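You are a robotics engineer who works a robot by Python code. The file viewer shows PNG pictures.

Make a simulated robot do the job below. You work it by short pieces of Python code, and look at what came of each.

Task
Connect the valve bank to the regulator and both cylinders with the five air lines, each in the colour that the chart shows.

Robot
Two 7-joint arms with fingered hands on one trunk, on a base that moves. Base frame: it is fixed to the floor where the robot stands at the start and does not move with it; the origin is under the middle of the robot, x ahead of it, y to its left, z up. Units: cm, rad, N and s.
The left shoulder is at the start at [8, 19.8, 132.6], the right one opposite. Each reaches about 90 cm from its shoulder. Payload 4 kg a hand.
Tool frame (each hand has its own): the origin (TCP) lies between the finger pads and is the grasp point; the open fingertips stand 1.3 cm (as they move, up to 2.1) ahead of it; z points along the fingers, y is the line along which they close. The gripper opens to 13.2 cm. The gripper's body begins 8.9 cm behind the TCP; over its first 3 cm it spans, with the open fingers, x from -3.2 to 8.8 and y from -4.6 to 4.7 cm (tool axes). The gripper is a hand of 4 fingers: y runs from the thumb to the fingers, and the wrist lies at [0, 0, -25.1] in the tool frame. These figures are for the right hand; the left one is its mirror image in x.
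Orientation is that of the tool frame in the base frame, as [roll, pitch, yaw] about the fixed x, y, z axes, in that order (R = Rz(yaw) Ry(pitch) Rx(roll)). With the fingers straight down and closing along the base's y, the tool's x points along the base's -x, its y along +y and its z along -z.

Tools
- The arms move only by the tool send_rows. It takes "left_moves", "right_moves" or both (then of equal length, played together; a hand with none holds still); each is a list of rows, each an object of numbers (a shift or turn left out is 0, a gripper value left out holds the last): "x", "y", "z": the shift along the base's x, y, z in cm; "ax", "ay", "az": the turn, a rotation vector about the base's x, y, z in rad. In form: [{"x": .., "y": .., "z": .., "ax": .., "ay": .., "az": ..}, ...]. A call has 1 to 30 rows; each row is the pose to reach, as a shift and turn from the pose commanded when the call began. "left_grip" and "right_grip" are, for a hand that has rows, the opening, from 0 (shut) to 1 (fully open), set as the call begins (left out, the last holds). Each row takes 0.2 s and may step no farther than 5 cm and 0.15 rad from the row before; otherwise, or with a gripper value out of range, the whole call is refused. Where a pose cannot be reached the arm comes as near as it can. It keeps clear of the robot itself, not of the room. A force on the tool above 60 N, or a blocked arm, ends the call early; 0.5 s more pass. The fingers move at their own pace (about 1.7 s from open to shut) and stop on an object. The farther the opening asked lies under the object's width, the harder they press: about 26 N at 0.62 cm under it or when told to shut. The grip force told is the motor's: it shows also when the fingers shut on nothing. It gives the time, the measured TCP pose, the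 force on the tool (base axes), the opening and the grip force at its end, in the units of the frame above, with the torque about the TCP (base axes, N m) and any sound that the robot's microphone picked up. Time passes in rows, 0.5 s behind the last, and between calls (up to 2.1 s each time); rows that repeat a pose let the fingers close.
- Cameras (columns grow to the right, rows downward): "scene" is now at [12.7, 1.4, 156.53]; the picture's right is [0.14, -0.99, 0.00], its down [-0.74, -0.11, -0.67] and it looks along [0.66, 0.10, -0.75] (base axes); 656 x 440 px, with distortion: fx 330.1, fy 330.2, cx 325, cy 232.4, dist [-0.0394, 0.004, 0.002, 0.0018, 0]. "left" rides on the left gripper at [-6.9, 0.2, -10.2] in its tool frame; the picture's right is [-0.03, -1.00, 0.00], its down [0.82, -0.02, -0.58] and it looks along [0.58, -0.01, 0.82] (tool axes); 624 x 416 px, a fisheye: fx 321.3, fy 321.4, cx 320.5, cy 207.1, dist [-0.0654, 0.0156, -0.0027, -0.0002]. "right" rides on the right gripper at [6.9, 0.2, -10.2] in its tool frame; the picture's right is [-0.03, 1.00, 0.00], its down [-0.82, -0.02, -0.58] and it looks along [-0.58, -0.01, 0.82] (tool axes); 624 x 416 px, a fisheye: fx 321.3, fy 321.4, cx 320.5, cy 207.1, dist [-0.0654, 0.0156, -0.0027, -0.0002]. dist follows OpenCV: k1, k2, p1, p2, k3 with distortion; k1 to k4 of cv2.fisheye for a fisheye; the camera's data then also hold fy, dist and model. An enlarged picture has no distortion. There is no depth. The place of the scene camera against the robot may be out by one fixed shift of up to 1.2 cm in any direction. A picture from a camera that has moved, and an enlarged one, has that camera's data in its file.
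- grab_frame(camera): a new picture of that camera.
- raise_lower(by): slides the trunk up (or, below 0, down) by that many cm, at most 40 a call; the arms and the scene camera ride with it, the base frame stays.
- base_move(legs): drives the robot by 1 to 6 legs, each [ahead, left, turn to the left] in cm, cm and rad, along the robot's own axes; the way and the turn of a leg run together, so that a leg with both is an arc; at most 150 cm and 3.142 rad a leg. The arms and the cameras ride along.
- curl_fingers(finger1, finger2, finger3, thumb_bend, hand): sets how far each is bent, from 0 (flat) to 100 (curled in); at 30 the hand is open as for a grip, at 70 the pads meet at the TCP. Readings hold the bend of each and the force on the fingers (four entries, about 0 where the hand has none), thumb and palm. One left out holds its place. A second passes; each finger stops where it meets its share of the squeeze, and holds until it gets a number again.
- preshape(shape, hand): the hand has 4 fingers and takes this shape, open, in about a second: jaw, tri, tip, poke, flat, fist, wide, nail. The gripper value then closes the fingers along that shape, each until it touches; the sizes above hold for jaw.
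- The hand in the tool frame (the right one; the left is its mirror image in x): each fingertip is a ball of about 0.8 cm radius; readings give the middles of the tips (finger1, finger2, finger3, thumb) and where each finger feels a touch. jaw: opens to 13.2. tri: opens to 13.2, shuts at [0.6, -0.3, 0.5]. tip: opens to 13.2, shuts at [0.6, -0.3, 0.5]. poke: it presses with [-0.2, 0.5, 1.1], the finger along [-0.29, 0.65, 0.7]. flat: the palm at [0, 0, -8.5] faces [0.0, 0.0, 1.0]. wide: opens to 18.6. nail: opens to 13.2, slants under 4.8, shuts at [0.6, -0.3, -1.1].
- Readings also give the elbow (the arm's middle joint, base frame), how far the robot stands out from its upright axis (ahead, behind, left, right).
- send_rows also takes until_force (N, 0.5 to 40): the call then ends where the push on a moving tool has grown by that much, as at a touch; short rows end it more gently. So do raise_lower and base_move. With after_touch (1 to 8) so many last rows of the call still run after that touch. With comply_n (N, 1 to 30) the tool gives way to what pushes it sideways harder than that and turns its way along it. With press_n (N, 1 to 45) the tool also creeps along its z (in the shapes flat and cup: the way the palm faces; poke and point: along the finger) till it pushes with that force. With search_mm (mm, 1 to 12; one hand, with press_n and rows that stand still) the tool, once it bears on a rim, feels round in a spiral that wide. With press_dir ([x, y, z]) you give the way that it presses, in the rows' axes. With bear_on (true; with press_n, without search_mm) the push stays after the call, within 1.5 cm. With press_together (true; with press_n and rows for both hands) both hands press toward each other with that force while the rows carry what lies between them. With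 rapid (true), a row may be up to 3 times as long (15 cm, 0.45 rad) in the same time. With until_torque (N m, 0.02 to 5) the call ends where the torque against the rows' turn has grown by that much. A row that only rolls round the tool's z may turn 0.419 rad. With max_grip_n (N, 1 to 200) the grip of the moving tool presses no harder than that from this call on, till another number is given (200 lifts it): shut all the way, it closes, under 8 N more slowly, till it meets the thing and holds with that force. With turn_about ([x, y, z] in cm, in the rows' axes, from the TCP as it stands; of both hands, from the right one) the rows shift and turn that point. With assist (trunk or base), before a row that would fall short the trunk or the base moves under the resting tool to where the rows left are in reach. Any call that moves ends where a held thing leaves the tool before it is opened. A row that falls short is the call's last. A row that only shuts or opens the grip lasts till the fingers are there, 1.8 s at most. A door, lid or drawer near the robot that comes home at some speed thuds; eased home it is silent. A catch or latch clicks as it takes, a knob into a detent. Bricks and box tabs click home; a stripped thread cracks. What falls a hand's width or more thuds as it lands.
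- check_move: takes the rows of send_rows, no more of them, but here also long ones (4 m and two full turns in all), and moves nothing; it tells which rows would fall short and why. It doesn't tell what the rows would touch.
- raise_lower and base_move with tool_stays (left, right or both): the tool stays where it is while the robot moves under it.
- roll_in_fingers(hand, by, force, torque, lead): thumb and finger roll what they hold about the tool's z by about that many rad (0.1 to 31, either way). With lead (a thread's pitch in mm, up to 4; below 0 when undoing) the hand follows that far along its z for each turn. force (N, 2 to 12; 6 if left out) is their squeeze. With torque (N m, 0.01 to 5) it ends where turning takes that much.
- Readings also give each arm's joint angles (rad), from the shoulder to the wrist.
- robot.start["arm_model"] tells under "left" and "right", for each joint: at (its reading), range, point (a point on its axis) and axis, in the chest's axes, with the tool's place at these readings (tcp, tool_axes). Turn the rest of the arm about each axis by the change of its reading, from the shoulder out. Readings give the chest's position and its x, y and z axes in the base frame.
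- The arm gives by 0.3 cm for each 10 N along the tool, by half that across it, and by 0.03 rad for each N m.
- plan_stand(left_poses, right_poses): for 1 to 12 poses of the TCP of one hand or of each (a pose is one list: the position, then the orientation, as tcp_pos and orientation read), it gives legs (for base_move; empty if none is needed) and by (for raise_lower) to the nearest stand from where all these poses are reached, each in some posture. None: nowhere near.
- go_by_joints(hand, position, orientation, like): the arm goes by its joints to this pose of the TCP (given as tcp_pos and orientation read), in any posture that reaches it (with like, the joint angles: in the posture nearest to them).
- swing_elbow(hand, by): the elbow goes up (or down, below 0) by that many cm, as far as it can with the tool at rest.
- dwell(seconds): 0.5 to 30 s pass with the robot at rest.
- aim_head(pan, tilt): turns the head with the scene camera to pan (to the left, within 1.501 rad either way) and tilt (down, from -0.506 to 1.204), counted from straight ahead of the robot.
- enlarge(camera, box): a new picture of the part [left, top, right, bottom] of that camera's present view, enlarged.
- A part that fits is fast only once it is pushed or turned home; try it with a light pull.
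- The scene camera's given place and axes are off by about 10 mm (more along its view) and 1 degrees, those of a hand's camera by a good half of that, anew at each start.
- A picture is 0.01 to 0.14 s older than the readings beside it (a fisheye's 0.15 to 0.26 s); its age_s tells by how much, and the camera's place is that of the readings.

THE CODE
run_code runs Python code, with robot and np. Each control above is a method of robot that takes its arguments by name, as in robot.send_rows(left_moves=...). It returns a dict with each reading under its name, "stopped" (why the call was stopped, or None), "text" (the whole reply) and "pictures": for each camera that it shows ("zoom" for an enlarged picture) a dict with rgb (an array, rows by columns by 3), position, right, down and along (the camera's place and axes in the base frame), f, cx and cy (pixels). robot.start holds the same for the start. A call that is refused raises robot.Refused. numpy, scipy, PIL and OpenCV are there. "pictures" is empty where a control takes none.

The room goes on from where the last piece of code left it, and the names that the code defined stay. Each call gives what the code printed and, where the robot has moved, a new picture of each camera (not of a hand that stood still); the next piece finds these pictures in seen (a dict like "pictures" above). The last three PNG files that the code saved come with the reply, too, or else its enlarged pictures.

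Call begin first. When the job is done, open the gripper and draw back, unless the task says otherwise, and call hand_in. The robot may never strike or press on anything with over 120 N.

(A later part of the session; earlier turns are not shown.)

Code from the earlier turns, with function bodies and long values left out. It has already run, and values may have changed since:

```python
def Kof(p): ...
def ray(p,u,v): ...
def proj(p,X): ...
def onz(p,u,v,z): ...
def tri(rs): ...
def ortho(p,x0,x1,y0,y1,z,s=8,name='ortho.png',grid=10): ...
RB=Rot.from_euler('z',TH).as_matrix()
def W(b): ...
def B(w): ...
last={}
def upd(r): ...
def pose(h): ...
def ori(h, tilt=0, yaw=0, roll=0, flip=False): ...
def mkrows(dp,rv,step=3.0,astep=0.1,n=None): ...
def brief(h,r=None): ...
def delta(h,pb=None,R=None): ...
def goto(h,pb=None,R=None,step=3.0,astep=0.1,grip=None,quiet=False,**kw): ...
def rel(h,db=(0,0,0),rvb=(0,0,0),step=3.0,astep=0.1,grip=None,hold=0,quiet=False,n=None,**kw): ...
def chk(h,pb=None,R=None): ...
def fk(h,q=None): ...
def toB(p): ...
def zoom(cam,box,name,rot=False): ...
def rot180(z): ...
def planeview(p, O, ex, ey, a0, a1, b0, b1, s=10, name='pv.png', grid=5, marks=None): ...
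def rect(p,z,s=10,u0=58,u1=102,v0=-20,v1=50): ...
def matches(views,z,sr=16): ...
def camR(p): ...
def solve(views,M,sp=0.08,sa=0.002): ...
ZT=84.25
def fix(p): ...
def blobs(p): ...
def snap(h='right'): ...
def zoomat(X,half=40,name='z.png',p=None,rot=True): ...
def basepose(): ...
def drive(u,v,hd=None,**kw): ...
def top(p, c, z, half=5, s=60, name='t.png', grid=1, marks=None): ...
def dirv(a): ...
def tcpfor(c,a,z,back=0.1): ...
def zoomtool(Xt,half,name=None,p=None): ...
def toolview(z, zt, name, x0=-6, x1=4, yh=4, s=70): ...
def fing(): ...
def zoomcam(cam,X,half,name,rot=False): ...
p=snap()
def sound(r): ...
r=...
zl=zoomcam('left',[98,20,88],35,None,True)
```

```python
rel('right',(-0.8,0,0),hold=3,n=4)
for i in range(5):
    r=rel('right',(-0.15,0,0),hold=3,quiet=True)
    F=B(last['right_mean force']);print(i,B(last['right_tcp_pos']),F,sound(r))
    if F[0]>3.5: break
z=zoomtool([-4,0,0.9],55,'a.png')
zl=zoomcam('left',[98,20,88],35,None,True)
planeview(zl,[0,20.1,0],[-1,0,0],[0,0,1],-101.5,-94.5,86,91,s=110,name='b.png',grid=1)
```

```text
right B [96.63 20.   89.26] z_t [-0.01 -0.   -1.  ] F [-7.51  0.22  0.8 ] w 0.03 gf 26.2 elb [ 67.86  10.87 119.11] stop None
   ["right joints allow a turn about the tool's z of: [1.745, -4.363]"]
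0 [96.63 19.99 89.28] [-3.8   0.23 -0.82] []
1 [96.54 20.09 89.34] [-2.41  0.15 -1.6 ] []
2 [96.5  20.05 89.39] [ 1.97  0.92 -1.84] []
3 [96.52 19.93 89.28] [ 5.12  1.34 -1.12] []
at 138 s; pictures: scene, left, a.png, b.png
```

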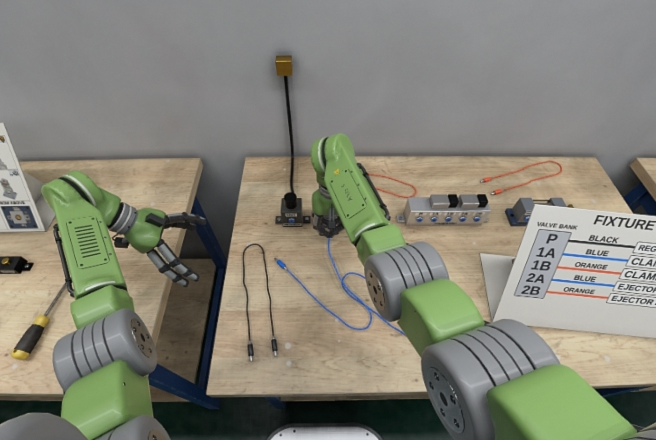

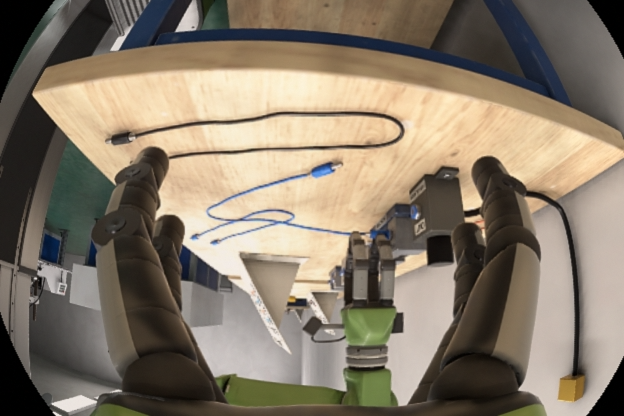

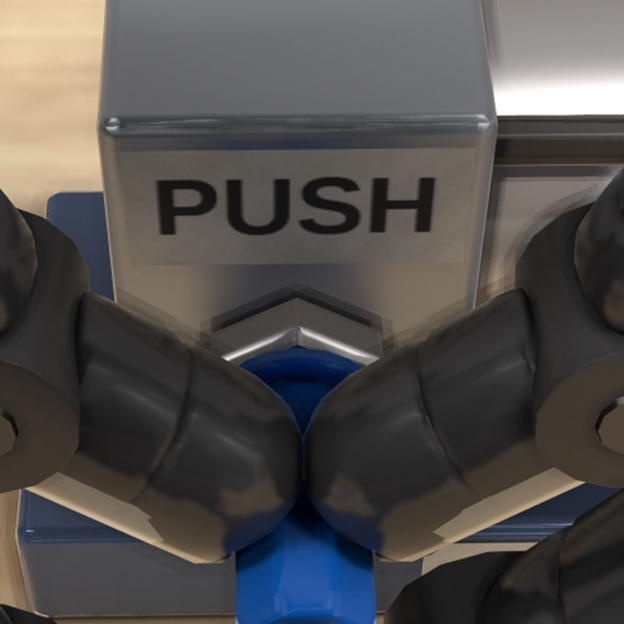

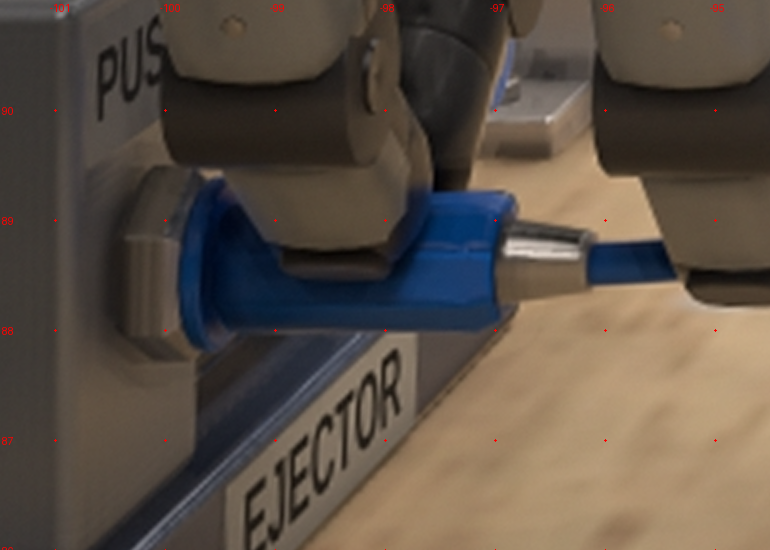

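```python
rel('right',(0.6,0,0),hold=3,n=3)
rel('right',(-0.35,0,0),hold=3,n=2)
rel('right',grip=0.22,hold=4);fing()
rel('right',(-1,0,5),step=1.5)
z=zoomat([98,20,88],50,'a.png')
zl=zoomcam('left',[98,20,88],35,None,True)
planeview(zl,[0,20.1,0],[-1,0,0],[0,0,1],-101.5,-94.5,86,91,s=110,name='b.png',grid=1)
goto('right',[86,29,94],ori('right',0,35),grip=0.25)
p=snap();z=zoomat([88.5,33,ZT+.6],90,None,p);top(z,[88.5,33],ZT+.55,half=5,s=60,name='c.png')
```

```text
right B [96.54 19.94 89.27] z_t [-0.01  0.   -1.  ] F [-7.77  1.29  2.6 ] w 0.03 gf 26.3 elb [ 67.25  10.54 118.73] stop None
   ["right joints allow a turn about the tool's z of: [1.745, -4.363]"]
right B [96.53 19.95 89.27] z_t [-0. -0. -1.] F [-0.49 -0.07  0.5 ] w 0.03 gf 25.7 elb [ 67.06  10.71 118.37] stop None
   ["right joints allow a turn about the tool's z of: [1.745, -4.363]"]
right B [96.56 19.89 89.27] z_t [-0. -0. -1.] F [ 0.2  -0.68  0.3 ] w 3.05 gf 0.0 elb [ 67.14  10.43 118.49] stop None
   ["right joints allow a turn about the tool's z of: [1.745, -4.363]"]
ff [0.0, 0.0, 0.0, 0.0, 0.0, 0.0] tips [[1.85, 2.31, 0.55], [-1.77, 2.31, 0.5], [-1.79, -2.27, 0.54], [1.94, -2.32, 0.49]] bend [61.0, 61.0, 61.0, 60.0]
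right B [95.34 19.92 94.38] z_t [ 0. -0. -1.] F [ 0.   -0.71 -0.7 ] w 3.05 gf 0.1 elb [ 65.98  10.07 117.64] stop None
   ["right joints allow a turn about the tool's z of: [1.92, -4.189]"]
right B [86.11 29.15 93.83] z_t [-0.01 -0.01 -1.  ] F [-0.14  0.28  0.4 ] w 3.39 gf 0.1 elb [ 60.16  13.46 114.68] stop None
   ["right joints allow a turn about the tool's z of: [2.443, -3.84]"]
at 146 s; pictures: scene, right, a.png, b.png, c.png
```

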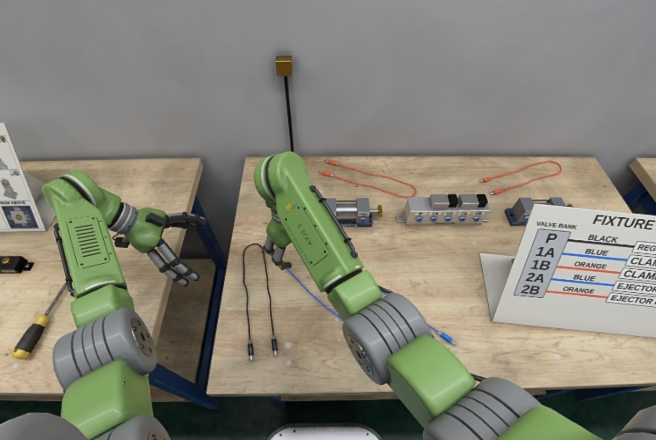

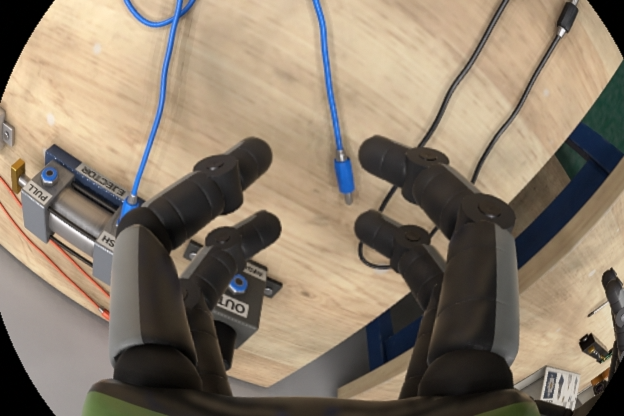

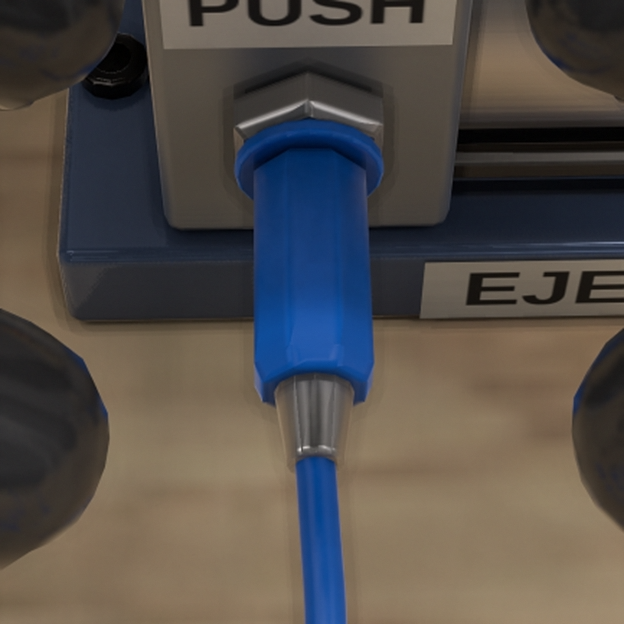

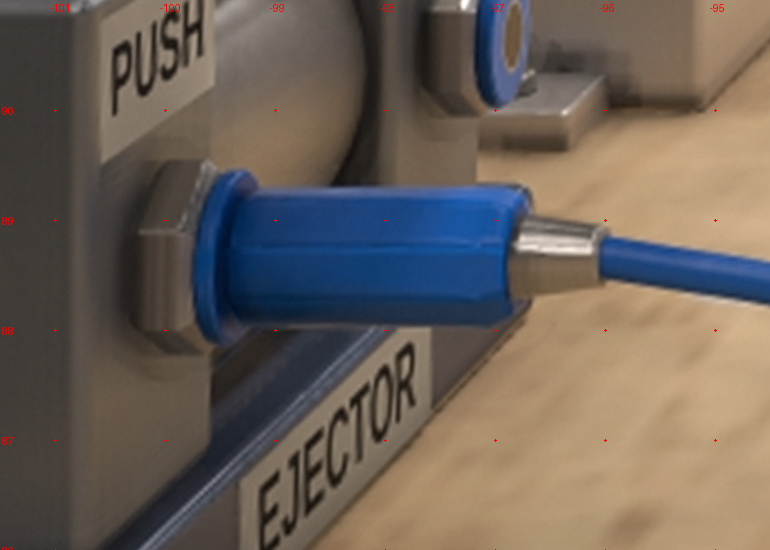

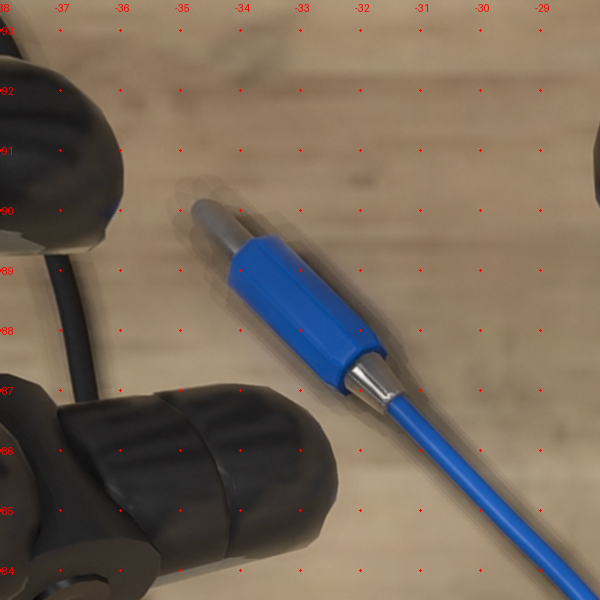

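```python
def hover(c,a,grip=0.2,z=87.6,name='a.png'):
    goto('right',tcpfor(c,a,z),ori('right',0,a),grip=grip,step=2,quiet=True)
    upd(robot.dwell(seconds=0.5));brief('right')
    zz=zoomtool([-0.5,0,2.8],110);toolview(zz,zz['tcp'][2]-(ZT+0.6),name);return zz
def take(dx=0,dy=0,da=0,lift=3.5,names=('a.png','b.png')):
    # dx: ahead along plug, dy: to the left, da: deg
    t,R=pose('right');Rb=RB.T@R
    d=-Rb[:,0]*dx+Rb[:,1]*dy;d[2]=86.4-t[2]
    rel('right',d,(0,0,np.radians(da)),quiet=True,step=1)
    r=upd(robot.send_rows(right_moves=mkrows(np.array([0,0,-1.5]),np.zeros(3),n=8),until_force=3));print('touch',B(last['right_tcp_pos']),bool(r['stopped']))
    zz=zoomtool([-0.5,0,0.6],110);toolview(zz,0.6,names[0])
    rel('right',grip=0,hold=4,quiet=True);brief('right');fing()
    rel('right',(0,0,lift),step=0.7,quiet=True);brief('right');fing()
    zz=zoomtool([-0.5,0,0.6],110);toolview(zz,1.0,names[1]);return zz
hover([88.25,32.9],44.5)
```

```text
right B [86.68 31.34 87.78] z_t [ 0.  0. -1.] F [ 0.85 -0.99  0.7 ] w 2.65 gf 0.0 elb [ 60.4   14.62 114.33] stop None
at 147 s; pictures: scene, right, a.png
```

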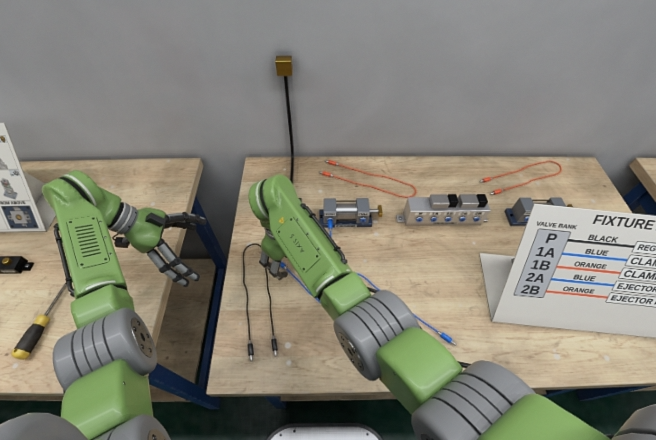

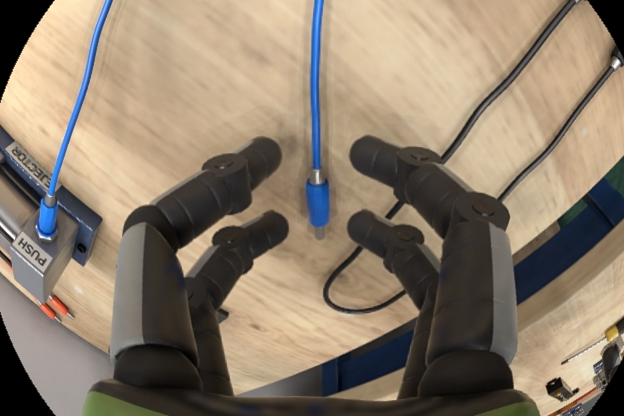

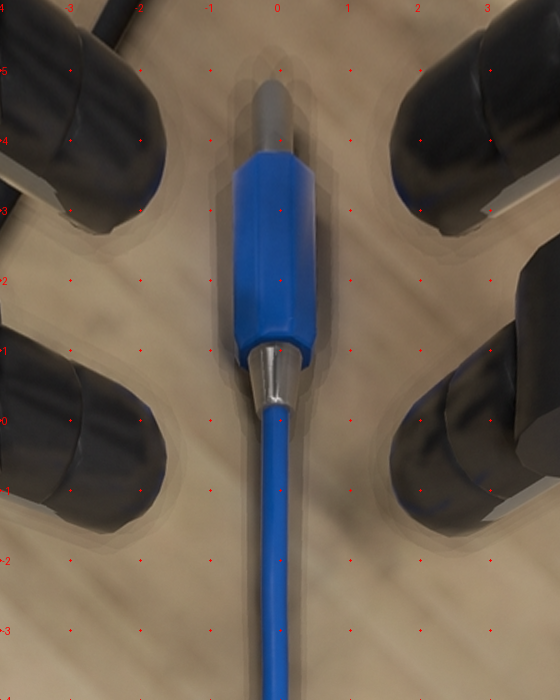

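```python
zz=take(dx=0.1,dy=0.05,lift=5)
```

```text
touch [87.09 31.65 85.51] True
right B [86.95 31.75 85.65] z_t [ 0.01  0.01 -1.  ] F [-0.38 -0.16  4.8 ] w 0.0 gf 5.6 elb [ 60.77  14.91 114.34] stop None
ff [0.0, 6.4, 6.1, 0.1, 0.1, 0.1] tips [[1.73, 0.57, 0.44], [-1.85, 0.8, 0.44], [-1.75, -1.03, 0.61], [1.91, -0.43, 0.42]] bend [71.0, 69.0, 69.0, 70.0]
right B [87.04 31.48 90.69] z_t [ 0.  0. -1.] F [ 0.2   0.03 -0.9 ] w 0.0 gf 4.8 elb [ 60.62  14.93 115.15] stop None
ff [0.0, 4.0, 4.3, 0.1, 0.1, 0.1] tips [[1.8, 0.51, 0.49], [-1.76, 1.04, 0.44], [-1.75, -1.03, 0.61], [1.91, -0.43, 0.42]] bend [71.0, 69.0, 69.0, 70.0]
at 155 s; pictures: scene, right, a.png, b.png
```

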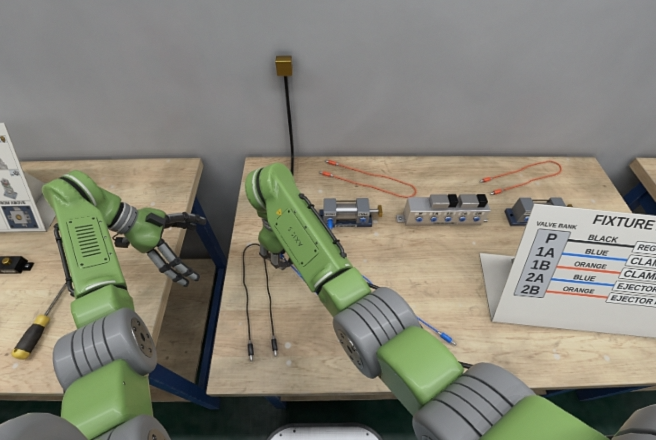

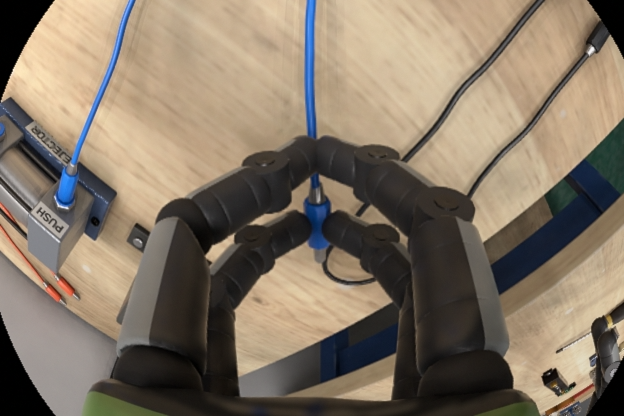

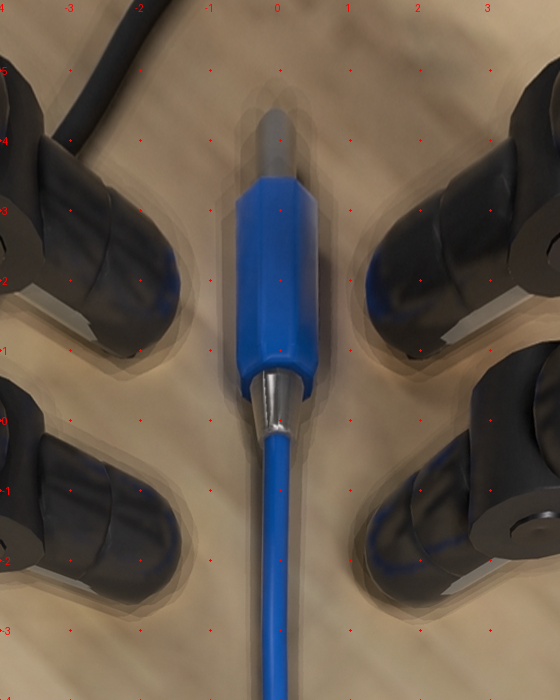

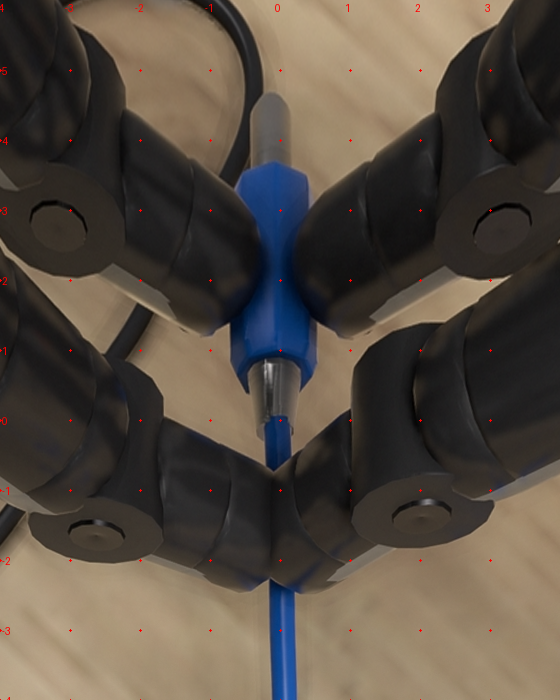

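```python
rel('right',(0,0,-4.2),step=1,quiet=True)
r=upd(robot.send_rows(right_moves=mkrows(np.array([0,0,-1.5]),np.zeros(3),n=8),until_force=4));print('touch',B(last['right_tcp_pos']),bool(r['stopped']));fing()
r=rel('right',grip=0,hold=6,max_grip_n=200);fing();print(last.get('right_touch'))
zz=zoomtool([-0.5,0,0.6],110);toolview(zz,1.0,'a.png')
```

```text
touch [87.03 31.64 85.89] True
ff [0.0, 5.0, 4.9, 0.1, 0.0, 0.0] tips [[1.8, 0.51, 0.49], [-1.76, 1.04, 0.44], [-1.75, -1.03, 0.61], [1.91, -0.43, 0.42]] bend [71.0, 69.0, 69.0, 70.0]
right B [86.89 31.56 85.74] z_t [ 0.  0. -1.] F [ 0.17 -0.48  2.6 ] w 0.0 gf 4.8 elb [ 61.13  14.85 114.29] stop None
   ["right joints allow a turn about the tool's z of: [2.269, -3.84]"]
ff [0.0, 4.9, 5.5, 0.1, 0.1, 0.1] tips [[1.8, 0.51, 0.49], [-1.76, 1.04, 0.44], [-1.75, -1.03, 0.61], [1.91, -0.43, 0.42]] bend [71.0, 69.0, 69.0, 70.0]
[None, [-1.82, 0.41, 0.67], [-1.75, -0.54, 0.63], None]
at 159 s; pictures: scene, right, a.png
```

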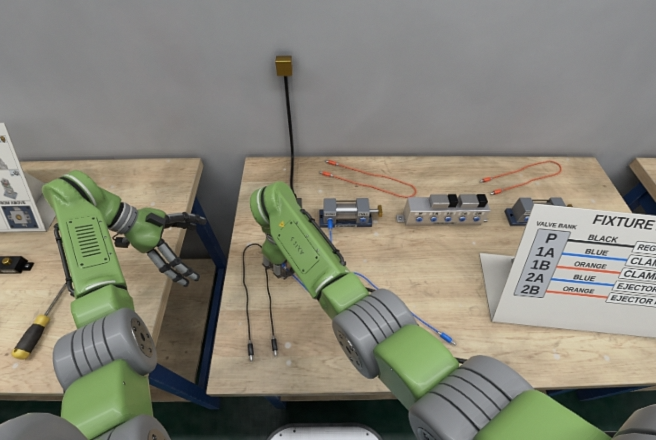

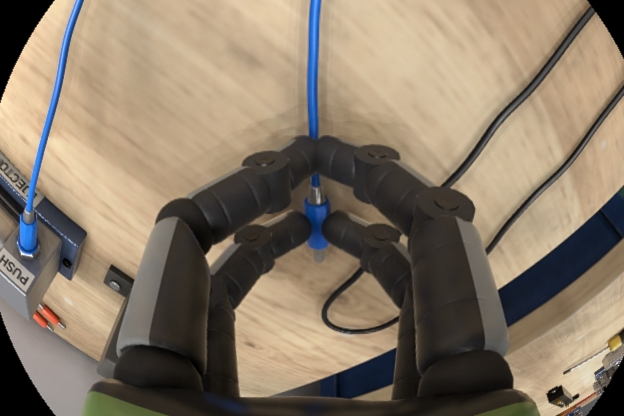

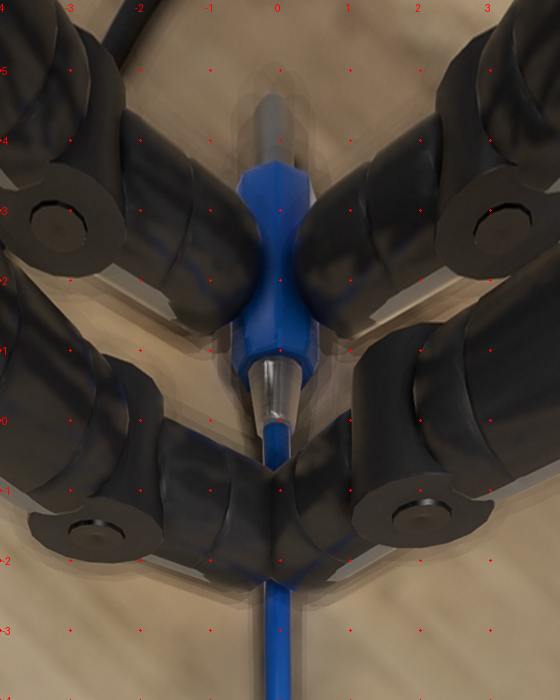

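```python
rel('right',grip=0.18,hold=4,quiet=True)
r=upd(robot.send_rows(right_moves=mkrows(np.array([0,0,-1.0]),np.zeros(3),n=8),until_force=4));print('touch',B(last['right_tcp_pos']),bool(r['stopped']));fing()
zz=zoomtool([-0.5,0,0.6],110);toolview(zz,0.6,'a.png')
r=rel('right',grip=0,hold=6);fing();print(last.get('right_touch'));print(r['text'][-400:])
zz=zoomtool([-0.5,0,0.6],110);toolview(zz,1.0,'b.png')
```

```text
touch [87.02 31.63 85.44] True
ff [0.5, 0.0, 0.0, 0.0, 0.1, 0.0] tips [[1.72, 2.02, 0.52], [-1.78, 1.94, 0.49], [-1.8, -2.02, 0.5], [1.81, -1.98, 0.46]] bend [63.0, 63.0, 63.0, 63.0]
right B [87.02 31.76 85.84] z_t [ 0.01  0.01 -1.  ] F [ 0.16 -0.38  5.3 ] w 0.04 gf 26.3 elb [ 61.06  14.9  114.31] stop None
   ["right joints allow a turn about the tool's z of: [2.269, -3.84]"]
ff [0.1, 20.9, 21.4, 0.0, 0.1, 0.0] tips [[1.84, 0.56, 0.56], [-1.87, 0.79, 0.3], [-1.83, -0.82, 0.39], [1.8, -0.08, 0.54]] bend [70.0, 70.0, 71.0, 70.0]
[None, [-1.83, 0.47, 1.0], [-1.92, -0.47, 1.11], None]
31, 1.906, 0.747]
right_elbow: [62.57, 5.92, 114.31]
right joints allow a turn about the tool's z of: [2.269, -3.84]
trunk travel left (down, up): [-78.5, 5.5]
robot x, y, heading: [35.83, 17.14, -0.151]
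stands out: [61.3, 27.5, 50.8, 29.0]
chest position: [36.16, 17.08, 137.51]
chest axes: [[0.989, -0.1479, -0.0021], [0.1479, 0.989, -0.0014], [0.0023, 0.0011, 1.0]]
head pan, tilt: [-0.002, 0.948]
at 166 s; pictures: scene, a.png, b.png
```

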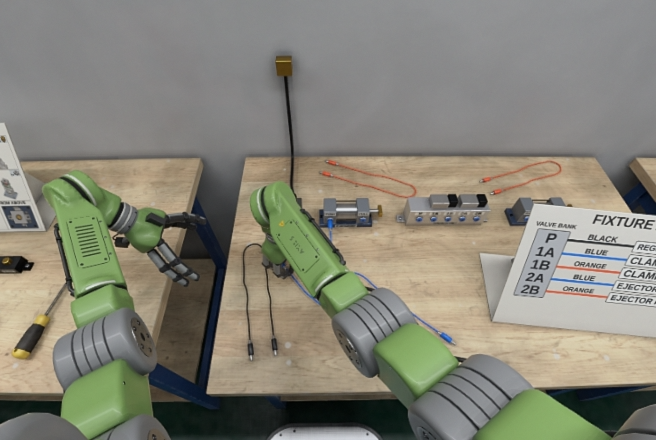

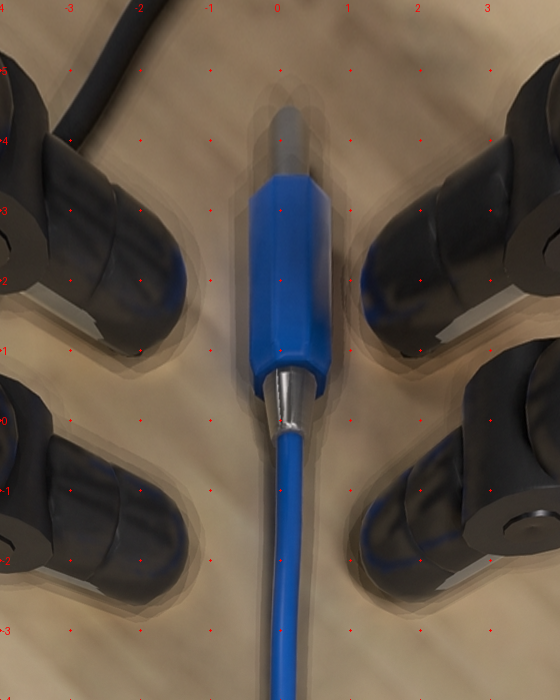

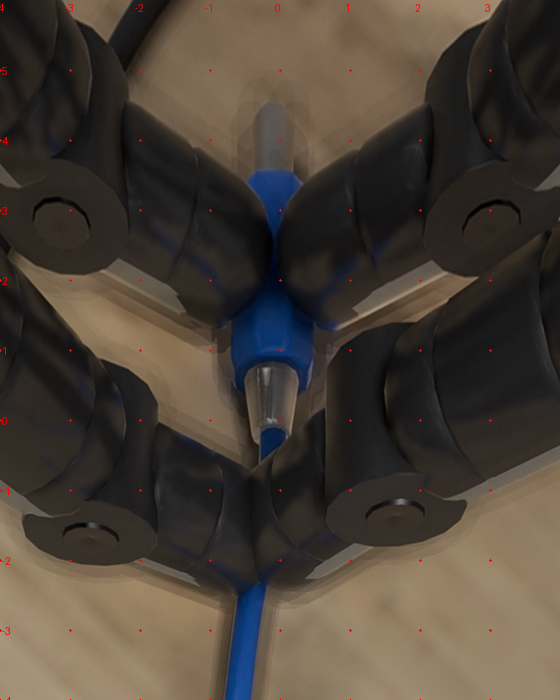

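```python
CH=np.array([[72.4,-18.3,84.3],[87.4,-20.1,110.3],[82.5,-60,110.3],[67.5,-58.2,84.3]])
_a,_b=np.meshgrid(np.linspace(0,1,41),np.linspace(0,1,31))
CHP=(CH[0]+_b.reshape(-1,1)*(CH[1]-CH[0])+_a.reshape(-1,1)*(CH[3]-CH[0]))
def segd(a,b,P=None):
    P=CHP if P is None else P
    d=b-a;t=np.clip((P-a)@d/(d@d+1e-9),0,1);return np.linalg.norm(P-a-t[:,None]*d,axis=1).min()
def clear(h='right',q=None,R=None):
    F=fk(h,q);Rb=RB.T@pose(h)[1] if R is None else R
    cam=F[7]+Rb@np.array([7.6 if h=='right' else -7.6,0,-11]);tcp=F[7]
    return dict(l2=round(segd(F[2],F[3])-7,1),elb=round(segd(F[3],F[4])-6.5,1),fore=round(segd(F[4],F[5])-4.7,1),wrist=round(segd(F[5],F[6])-5.5,1),hand=round(segd(F[6],tcp-4*Rb[:,2])-5.5,1),cam=round(segd(cam,cam+1e-3)-2.2,1))
rel('right',(0,0,5),step=1,quiet=True);fing()
goto('right',[88,26,101],ori('right',0,30),step=2)
goto('right',[89,5,102],ori('right',0,-10),step=2);print(clear())
goto('right',[92,-10,93],ori('right',0,0),step=2);print(clear());fing()
p=snap();z=zoomat([99.7,-14,88],70,'a.png',p)
```

```text
ff [0.1, 20.6, 20.8, 0.1, 0.0, 0.0] tips [[1.84, 0.56, 0.56], [-1.83, 0.8, 0.35], [-1.83, -0.82, 0.39], [1.8, -0.03, 0.42]] bend [70.0, 70.0, 71.0, 70.0]
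right B [ 88.07  26.12 100.85] z_t [ 0.  0. -1.] F [0.85 0.43 0.7 ] w 0.04 gf 26.4 elb [ 61.45  12.36 117.54] stop None
   ["right joints allow a turn about the tool's z of: [2.793, -3.84]"]
right B [ 89.05   4.76 102.06] z_t [-0.   -0.01 -1.  ] F [ 0.01 -0.1  -0.8 ] w 0.04 gf 26.5 elb [ 59.4    3.23 118.07] stop None
   ["right joints allow a turn about the tool's z of: [2.443, -4.014]"]
{'l2': np.float64(29.1), 'elb': np.float64(24.2), 'fore': np.float64(24.0), 'wrist': np.float64(21.5), 'hand': np.float64(19.5), 'cam': np.float64(24.9)}
right B [91.83 -9.98 93.13] z_t [-0.    0.01 -1.  ] F [ 0.06  0.31 -0.4 ] w 0.04 gf 26.4 elb [ 61.55  -2.82 116.25] stop None
   ["right joints allow a turn about the tool's z of: [2.443, -3.665]"]
{'l2': np.float64(22.9), 'elb': np.float64(14.6), 'fore': np.float64(8.3), 'wrist': np.float64(5.5), 'hand': np.float64(5.4), 'cam': np.float64(7.4)}
ff [0.1, 20.5, 20.4, 0.0, 0.1, 0.0] tips [[1.81, 0.61, 0.63], [-1.83, 0.8, 0.35], [-1.83, -0.82, 0.39], [1.8, -0.03, 0.42]] bend [70.0, 70.0, 71.0, 70.0]
at 175 s; pictures: scene, right, a.png
```

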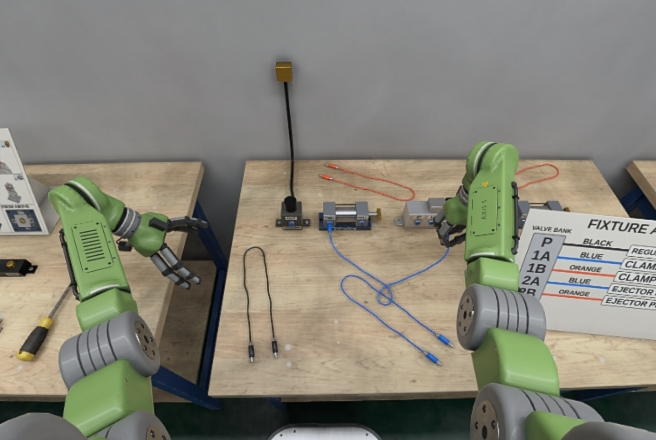

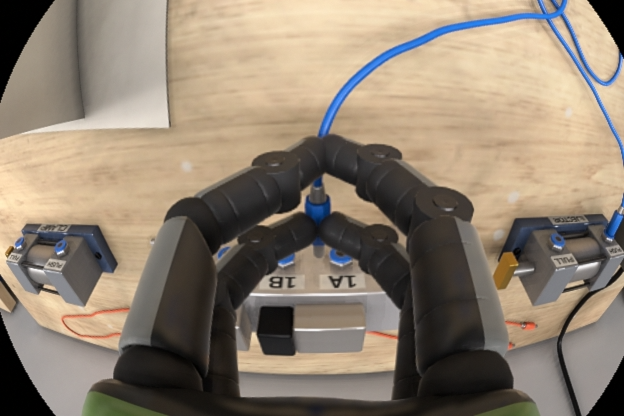

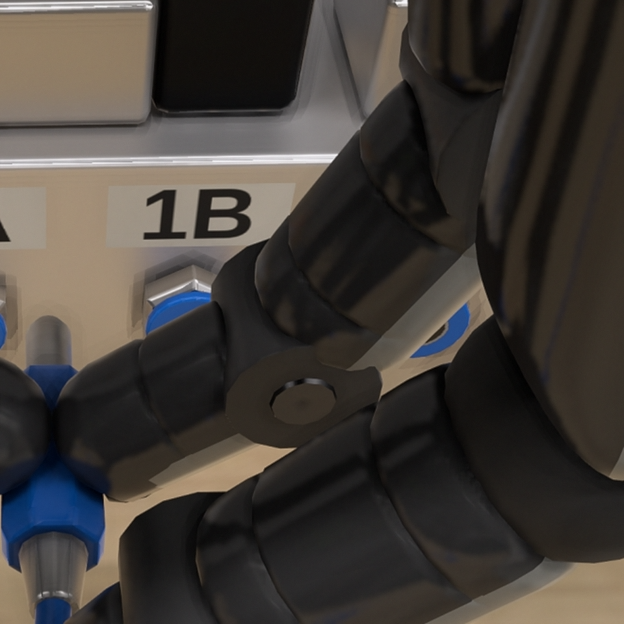

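```python
def side(v,uc=98,name='b.png',half=26,zc=88.5):
    zl=zoomcam('left',[uc,v,88.3],half,None,True)
    planeview(zl,[0,v,0],[-1,0,0],[0,0,1],-uc-4.5,-uc+3.5,zc-3,zc+3,s=100,name=name,grid=1);return zl
def front(name='a.png'):
    return zoomtool([-4,0,0.9],55,name)
goto('right',[93.5,-13,91],ori('right',0,0),step=1.5,quiet=True);print(clear())
goto('right',[94.0,-15.8,89.3],ori('right',0,0),step=1);print(clear())
upd(robot.dwell(seconds=0.5))
zf=front();print(zf['tcp']);zl=side(-15.8)
```

```text
{'l2': np.float64(21.1), 'elb': np.float64(12.2), 'fore': np.float64(5.5), 'wrist': np.float64(4.0), 'hand': np.float64(4.1), 'cam': np.float64(5.2)}
right B [ 94.07 -15.81  89.24] z_t [ 0.  0. -1.] F [0.18 0.83 0.2 ] w 0.04 gf 26.0 elb [ 64.84  -5.98 118.13] stop None
   ["right joints allow a turn about the tool's z of: [2.269, -3.665]"]
{'l2': np.float64(19.9), 'elb': np.float64(10.6), 'fore': np.float64(2.7), 'wrist': np.float64(2.4), 'hand': np.float64(2.9), 'cam': np.float64(3.5)}
[ 94.17 -15.64  89.28]
at 177 s; pictures: scene, right, a.png, b.png
```

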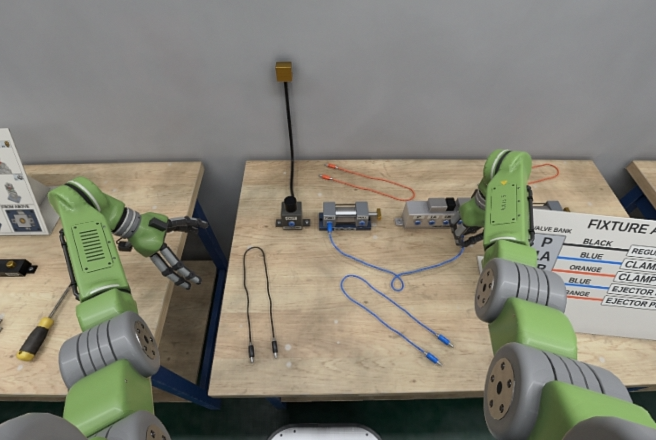

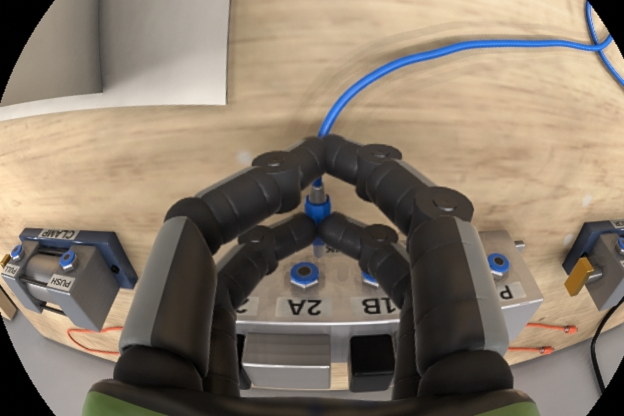

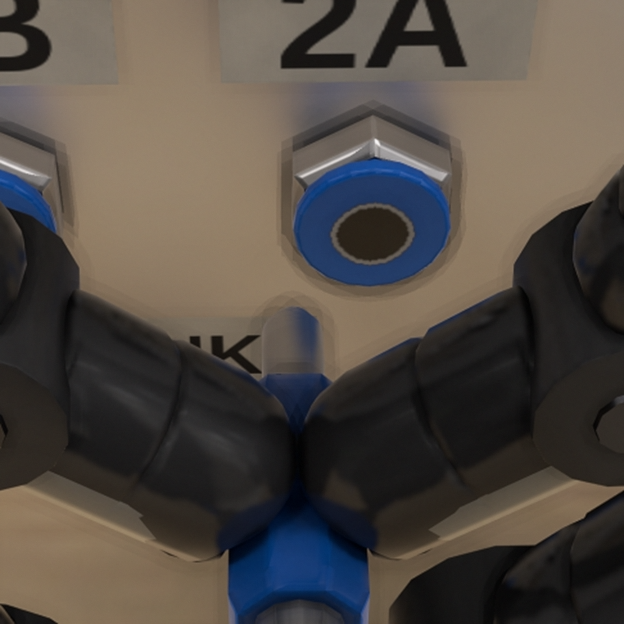

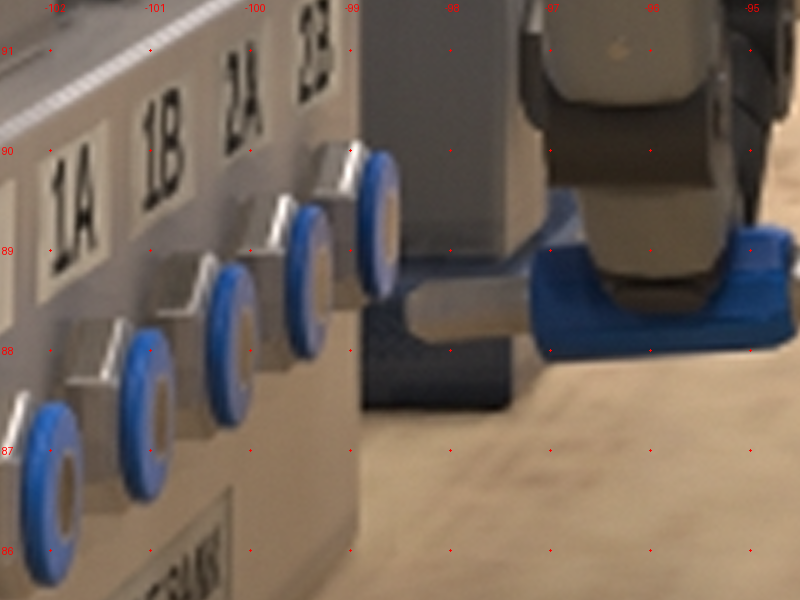

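```python
def adj(d=(0,0,0),tilt=0,yaw=0):
    t,R=pose('right');tip=R@np.array([-4.5,0,1.0])
    rows=mkrows(W(d),W(np.radians([0,-tilt,yaw])),step=0.5,astep=0.03);rows+=[rows[-1]]*2
    r=upd(robot.send_rows(right_moves=rows,turn_about=list(map(float,tip))));brief('right');return r
adj((0.5,-0.78,0.19),tilt=1.5);print(clear())
zf=front();print(zf['tcp']);zl=side(-16.5)
```

```text
right B [ 94.62 -16.52  89.22] z_t [ 0.03  0.   -1.  ] F [-0.1  -0.01 -0.4 ] w 0.04 gf 25.8 elb [ 64.92  -6.52 117.98] stop None
{'l2': np.float64(19.8), 'elb': np.float64(10.4), 'fore': np.float64(2.2), 'wrist': np.float64(2.0), 'hand': np.float64(2.6), 'cam': np.float64(3.2)}
[ 94.55 -16.44  89.28]
at 178 s; pictures: scene, right, a.png, b.png
```

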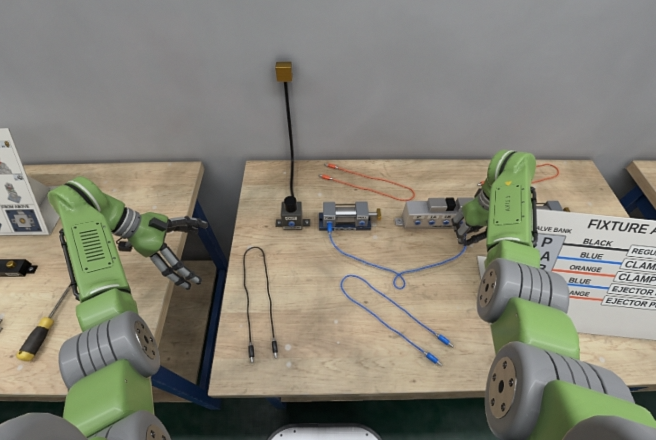

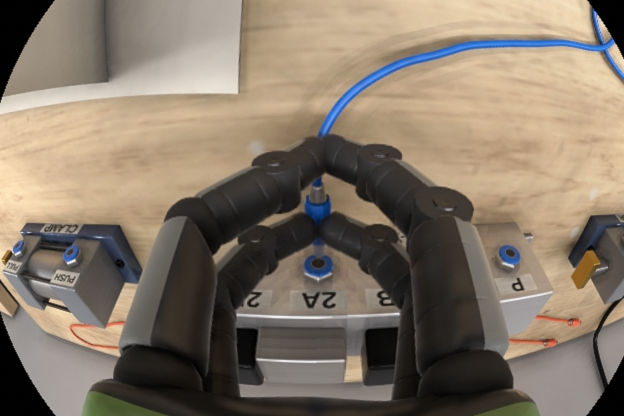

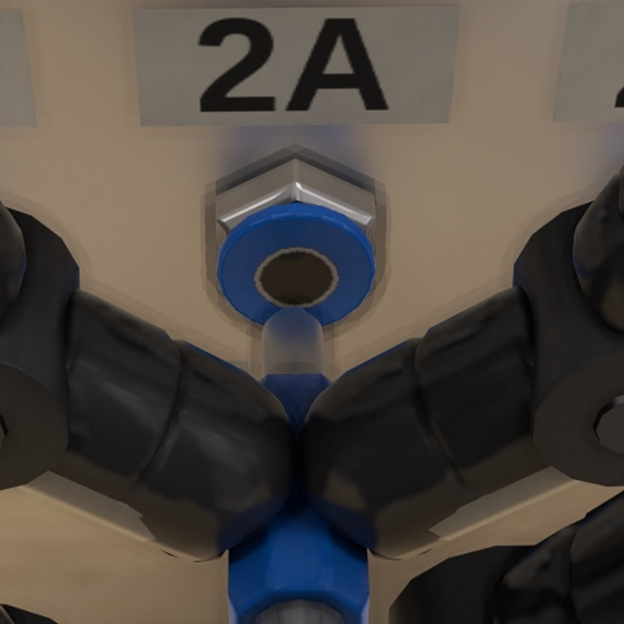

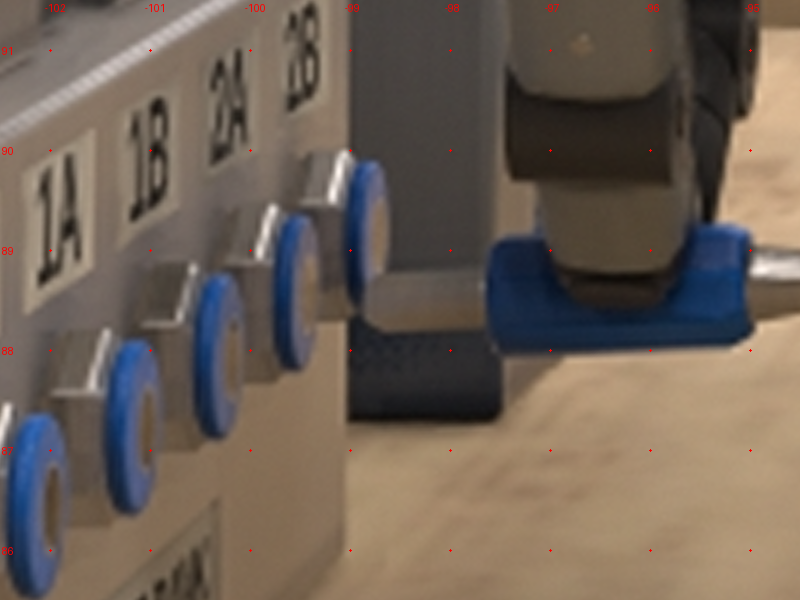

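```python
def Fm(): return B(last.get('right_mean force',last['right_wrist_force']))
def push(gap=0.55,fmax=22):
    u0=pose('right')[0];u0=B(u0)[0];cmd=0
    if gap>0.2: rel('right',(gap-0.15,0,0),hold=2,quiet=True);cmd=gap-0.15
    for i in range(18):
        r=rel('right',(0.25,0,0),hold=3,quiet=True);cmd+=0.25
        F=Fm();t=B(last['right_tcp_pos']);print('%.2f'%cmd,t,'went %.2f'%(t[0]-u0),F,sound(r))
        if r['stopped'] or F[0]<-fmax: break
        if F[0]<-7 and t[0]-u0<gap+0.3: print('early resistance');break
    fing()
def pulltest():
    F=Fm();rel('right',(F[0]/22.,0,0),hold=3,n=4,quiet=True);print('eased',Fm())
    for i in range(6):
        r=rel('right',(-0.15,0,0),hold=3,quiet=True)
        F=Fm();print(B(last['right_tcp_pos']),F,sound(r))
        if F[0]>3.5: break
def release(g=0.2,up=5):
    rel('right',(0.6,0,0),hold=3,n=3,quiet=True);print(Fm())
    rel('right',(Fm()[0]/22.,0,0),hold=3,n=2,quiet=True);print(Fm())
    rel('right',grip=g,hold=4,quiet=True);fing()
    rel('right',(0,0,up),step=1.5)
adj((0,-0.03,0.08))
push(0.55)
zf=front();zl=side(-16.5)
```

```text
right B [ 94.54 -16.49  89.35] z_t [ 0.03  0.   -1.  ] F [ 0.11 -0.08 -0.8 ] w 0.04 gf 25.9 elb [ 64.54  -6.03 118.18] stop None
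0.65 [ 95.21 -16.5   89.39] went 0.68 [-0.01  0.21 -0.21] []
0.90 [ 95.42 -16.48  89.41] went 0.89 [-1.14  0.    0.95] []
1.15 [ 95.57 -16.49  89.33] went 1.03 [-3.66  0.2   0.99] []
1.40 [ 95.91 -16.54  89.45] went 1.37 [-4.08  0.47  0.73] []
1.65 [ 95.96 -16.54  89.46] went 1.42 [-7.27 -0.09  0.75] []
1.90 [ 96.03 -16.62  89.3 ] went 1.49 [-11.06   0.45   1.89] []
2.15 [ 96.29 -16.56  89.28] went 1.76 [-10.56  -0.1    2.14] []
2.40 [ 96.5  -16.65  89.48] went 1.96 [-9.74  0.25  1.16] []
2.65 [ 96.52 -16.66  89.46] went 1.98 [-15.43   0.43   1.75] []
2.90 [ 96.58 -16.5   89.23] went 2.04 [-19.9    0.1    2.21] []
3.15 [ 96.63 -16.49  89.23] went 2.09 [-24.15  -0.27   3.52] []
ff [0.0, 21.5, 22.6, 0.0, 0.0, 0.0] tips [[1.79, 0.73, 0.54], [-1.83, 0.8, 0.35], [-1.87, -0.82, 0.38], [1.8, -0.03, 0.42]] bend [70.0, 70.0, 71.0, 70.0]
at 190 s; pictures: scene, right, a.png, b.png
```

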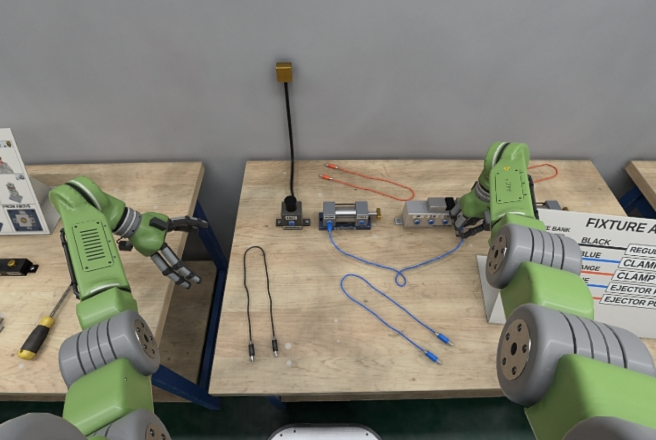

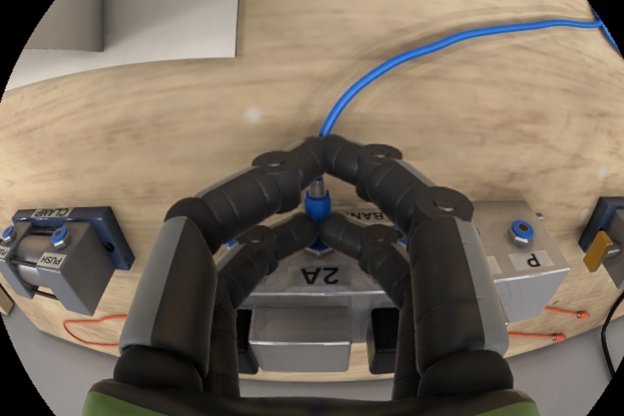

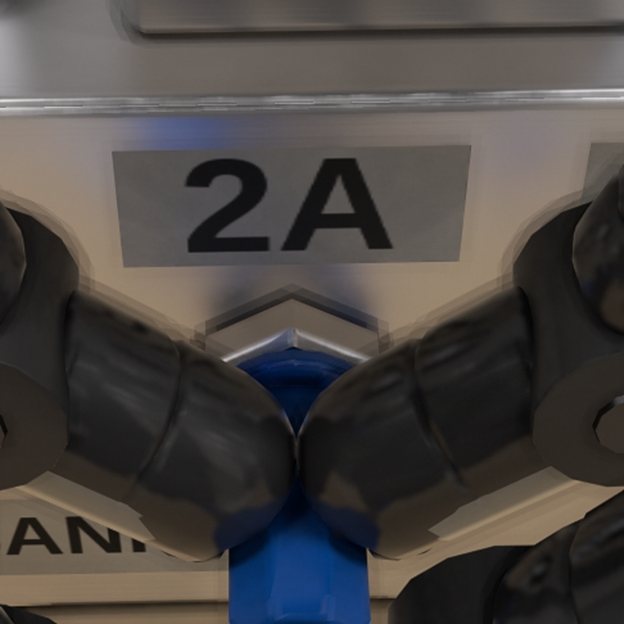

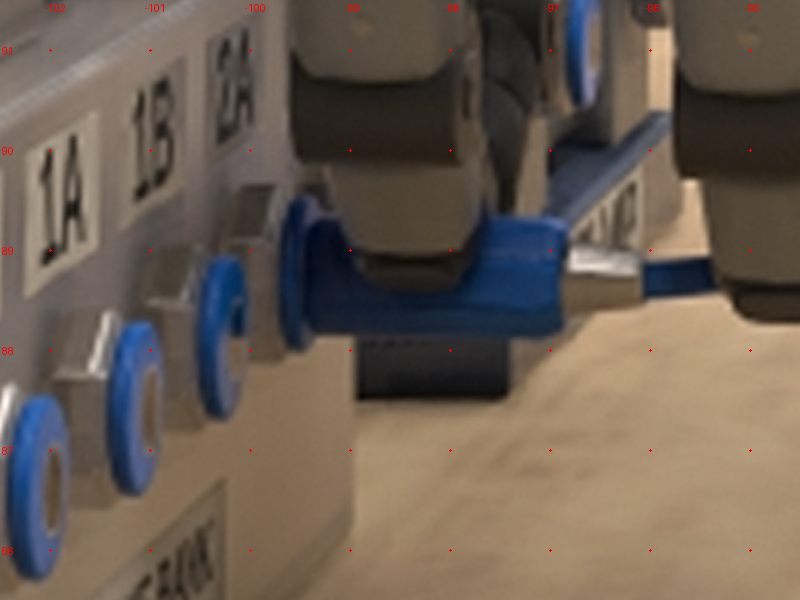

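```python
pulltest();release(g=0.16,up=4)
zl=side(-16.5,name='a.png')
goto('right',[92,-6,96],ori('right',0,0),step=2,quiet=True)
goto('right',[78,20,97],ori('right',0,80),astep=0.14,grip=0.25)
chk('right',[70,34,94],ori('right',0,183))
```

```text
eased [-2.95  0.32 -1.3 ]
[ 96.57 -16.52  89.28] [ 2.28  0.81 -2.56] []
[ 96.58 -16.52  89.38] [ 3.45  0.89 -2.15] []
[ 96.33 -16.56  89.44] [ 4.89  0.46 -1.48] []
[-8.23  0.67  2.25]
[-4.07  0.61  0.74]
ff [0.0, 0.0, 0.1, 0.0, 0.0, 0.1] tips [[1.8, 1.95, 0.51], [-1.8, 1.91, 0.6], [-1.77, -1.76, 0.6], [1.86, -1.88, 0.46]] bend [64.0, 63.0, 63.0, 64.0]
right B [ 96.42 -16.61  93.38] z_t [ 0.03  0.   -1.  ] F [0.01 0.61 0.  ] w 2.0 gf 0.2 elb [ 66.41  -6.29 119.88] stop None
   ["right joints allow a turn about the tool's z of: [2.443, -3.665]"]
right B [77.83 19.91 97.1 ] z_t [-0. -0. -1.] F [ 0.37 -0.45 -0.8 ] w 3.18 gf 0.1 elb [ 50.39   6.95 115.31] stop None
   ["right joints allow a turn about the tool's z of: [3.665, -2.793]"]
every row is in reach
right fingertips at the last pose, as now bent (base frame): [[75.9, 21.0, 93.3], [72.3, 21.3, 93.3], [72.8, 26.2, 93.3], [76.5, 25.9, 93.4]]
at 205 s; pictures: scene, right, a.png
```

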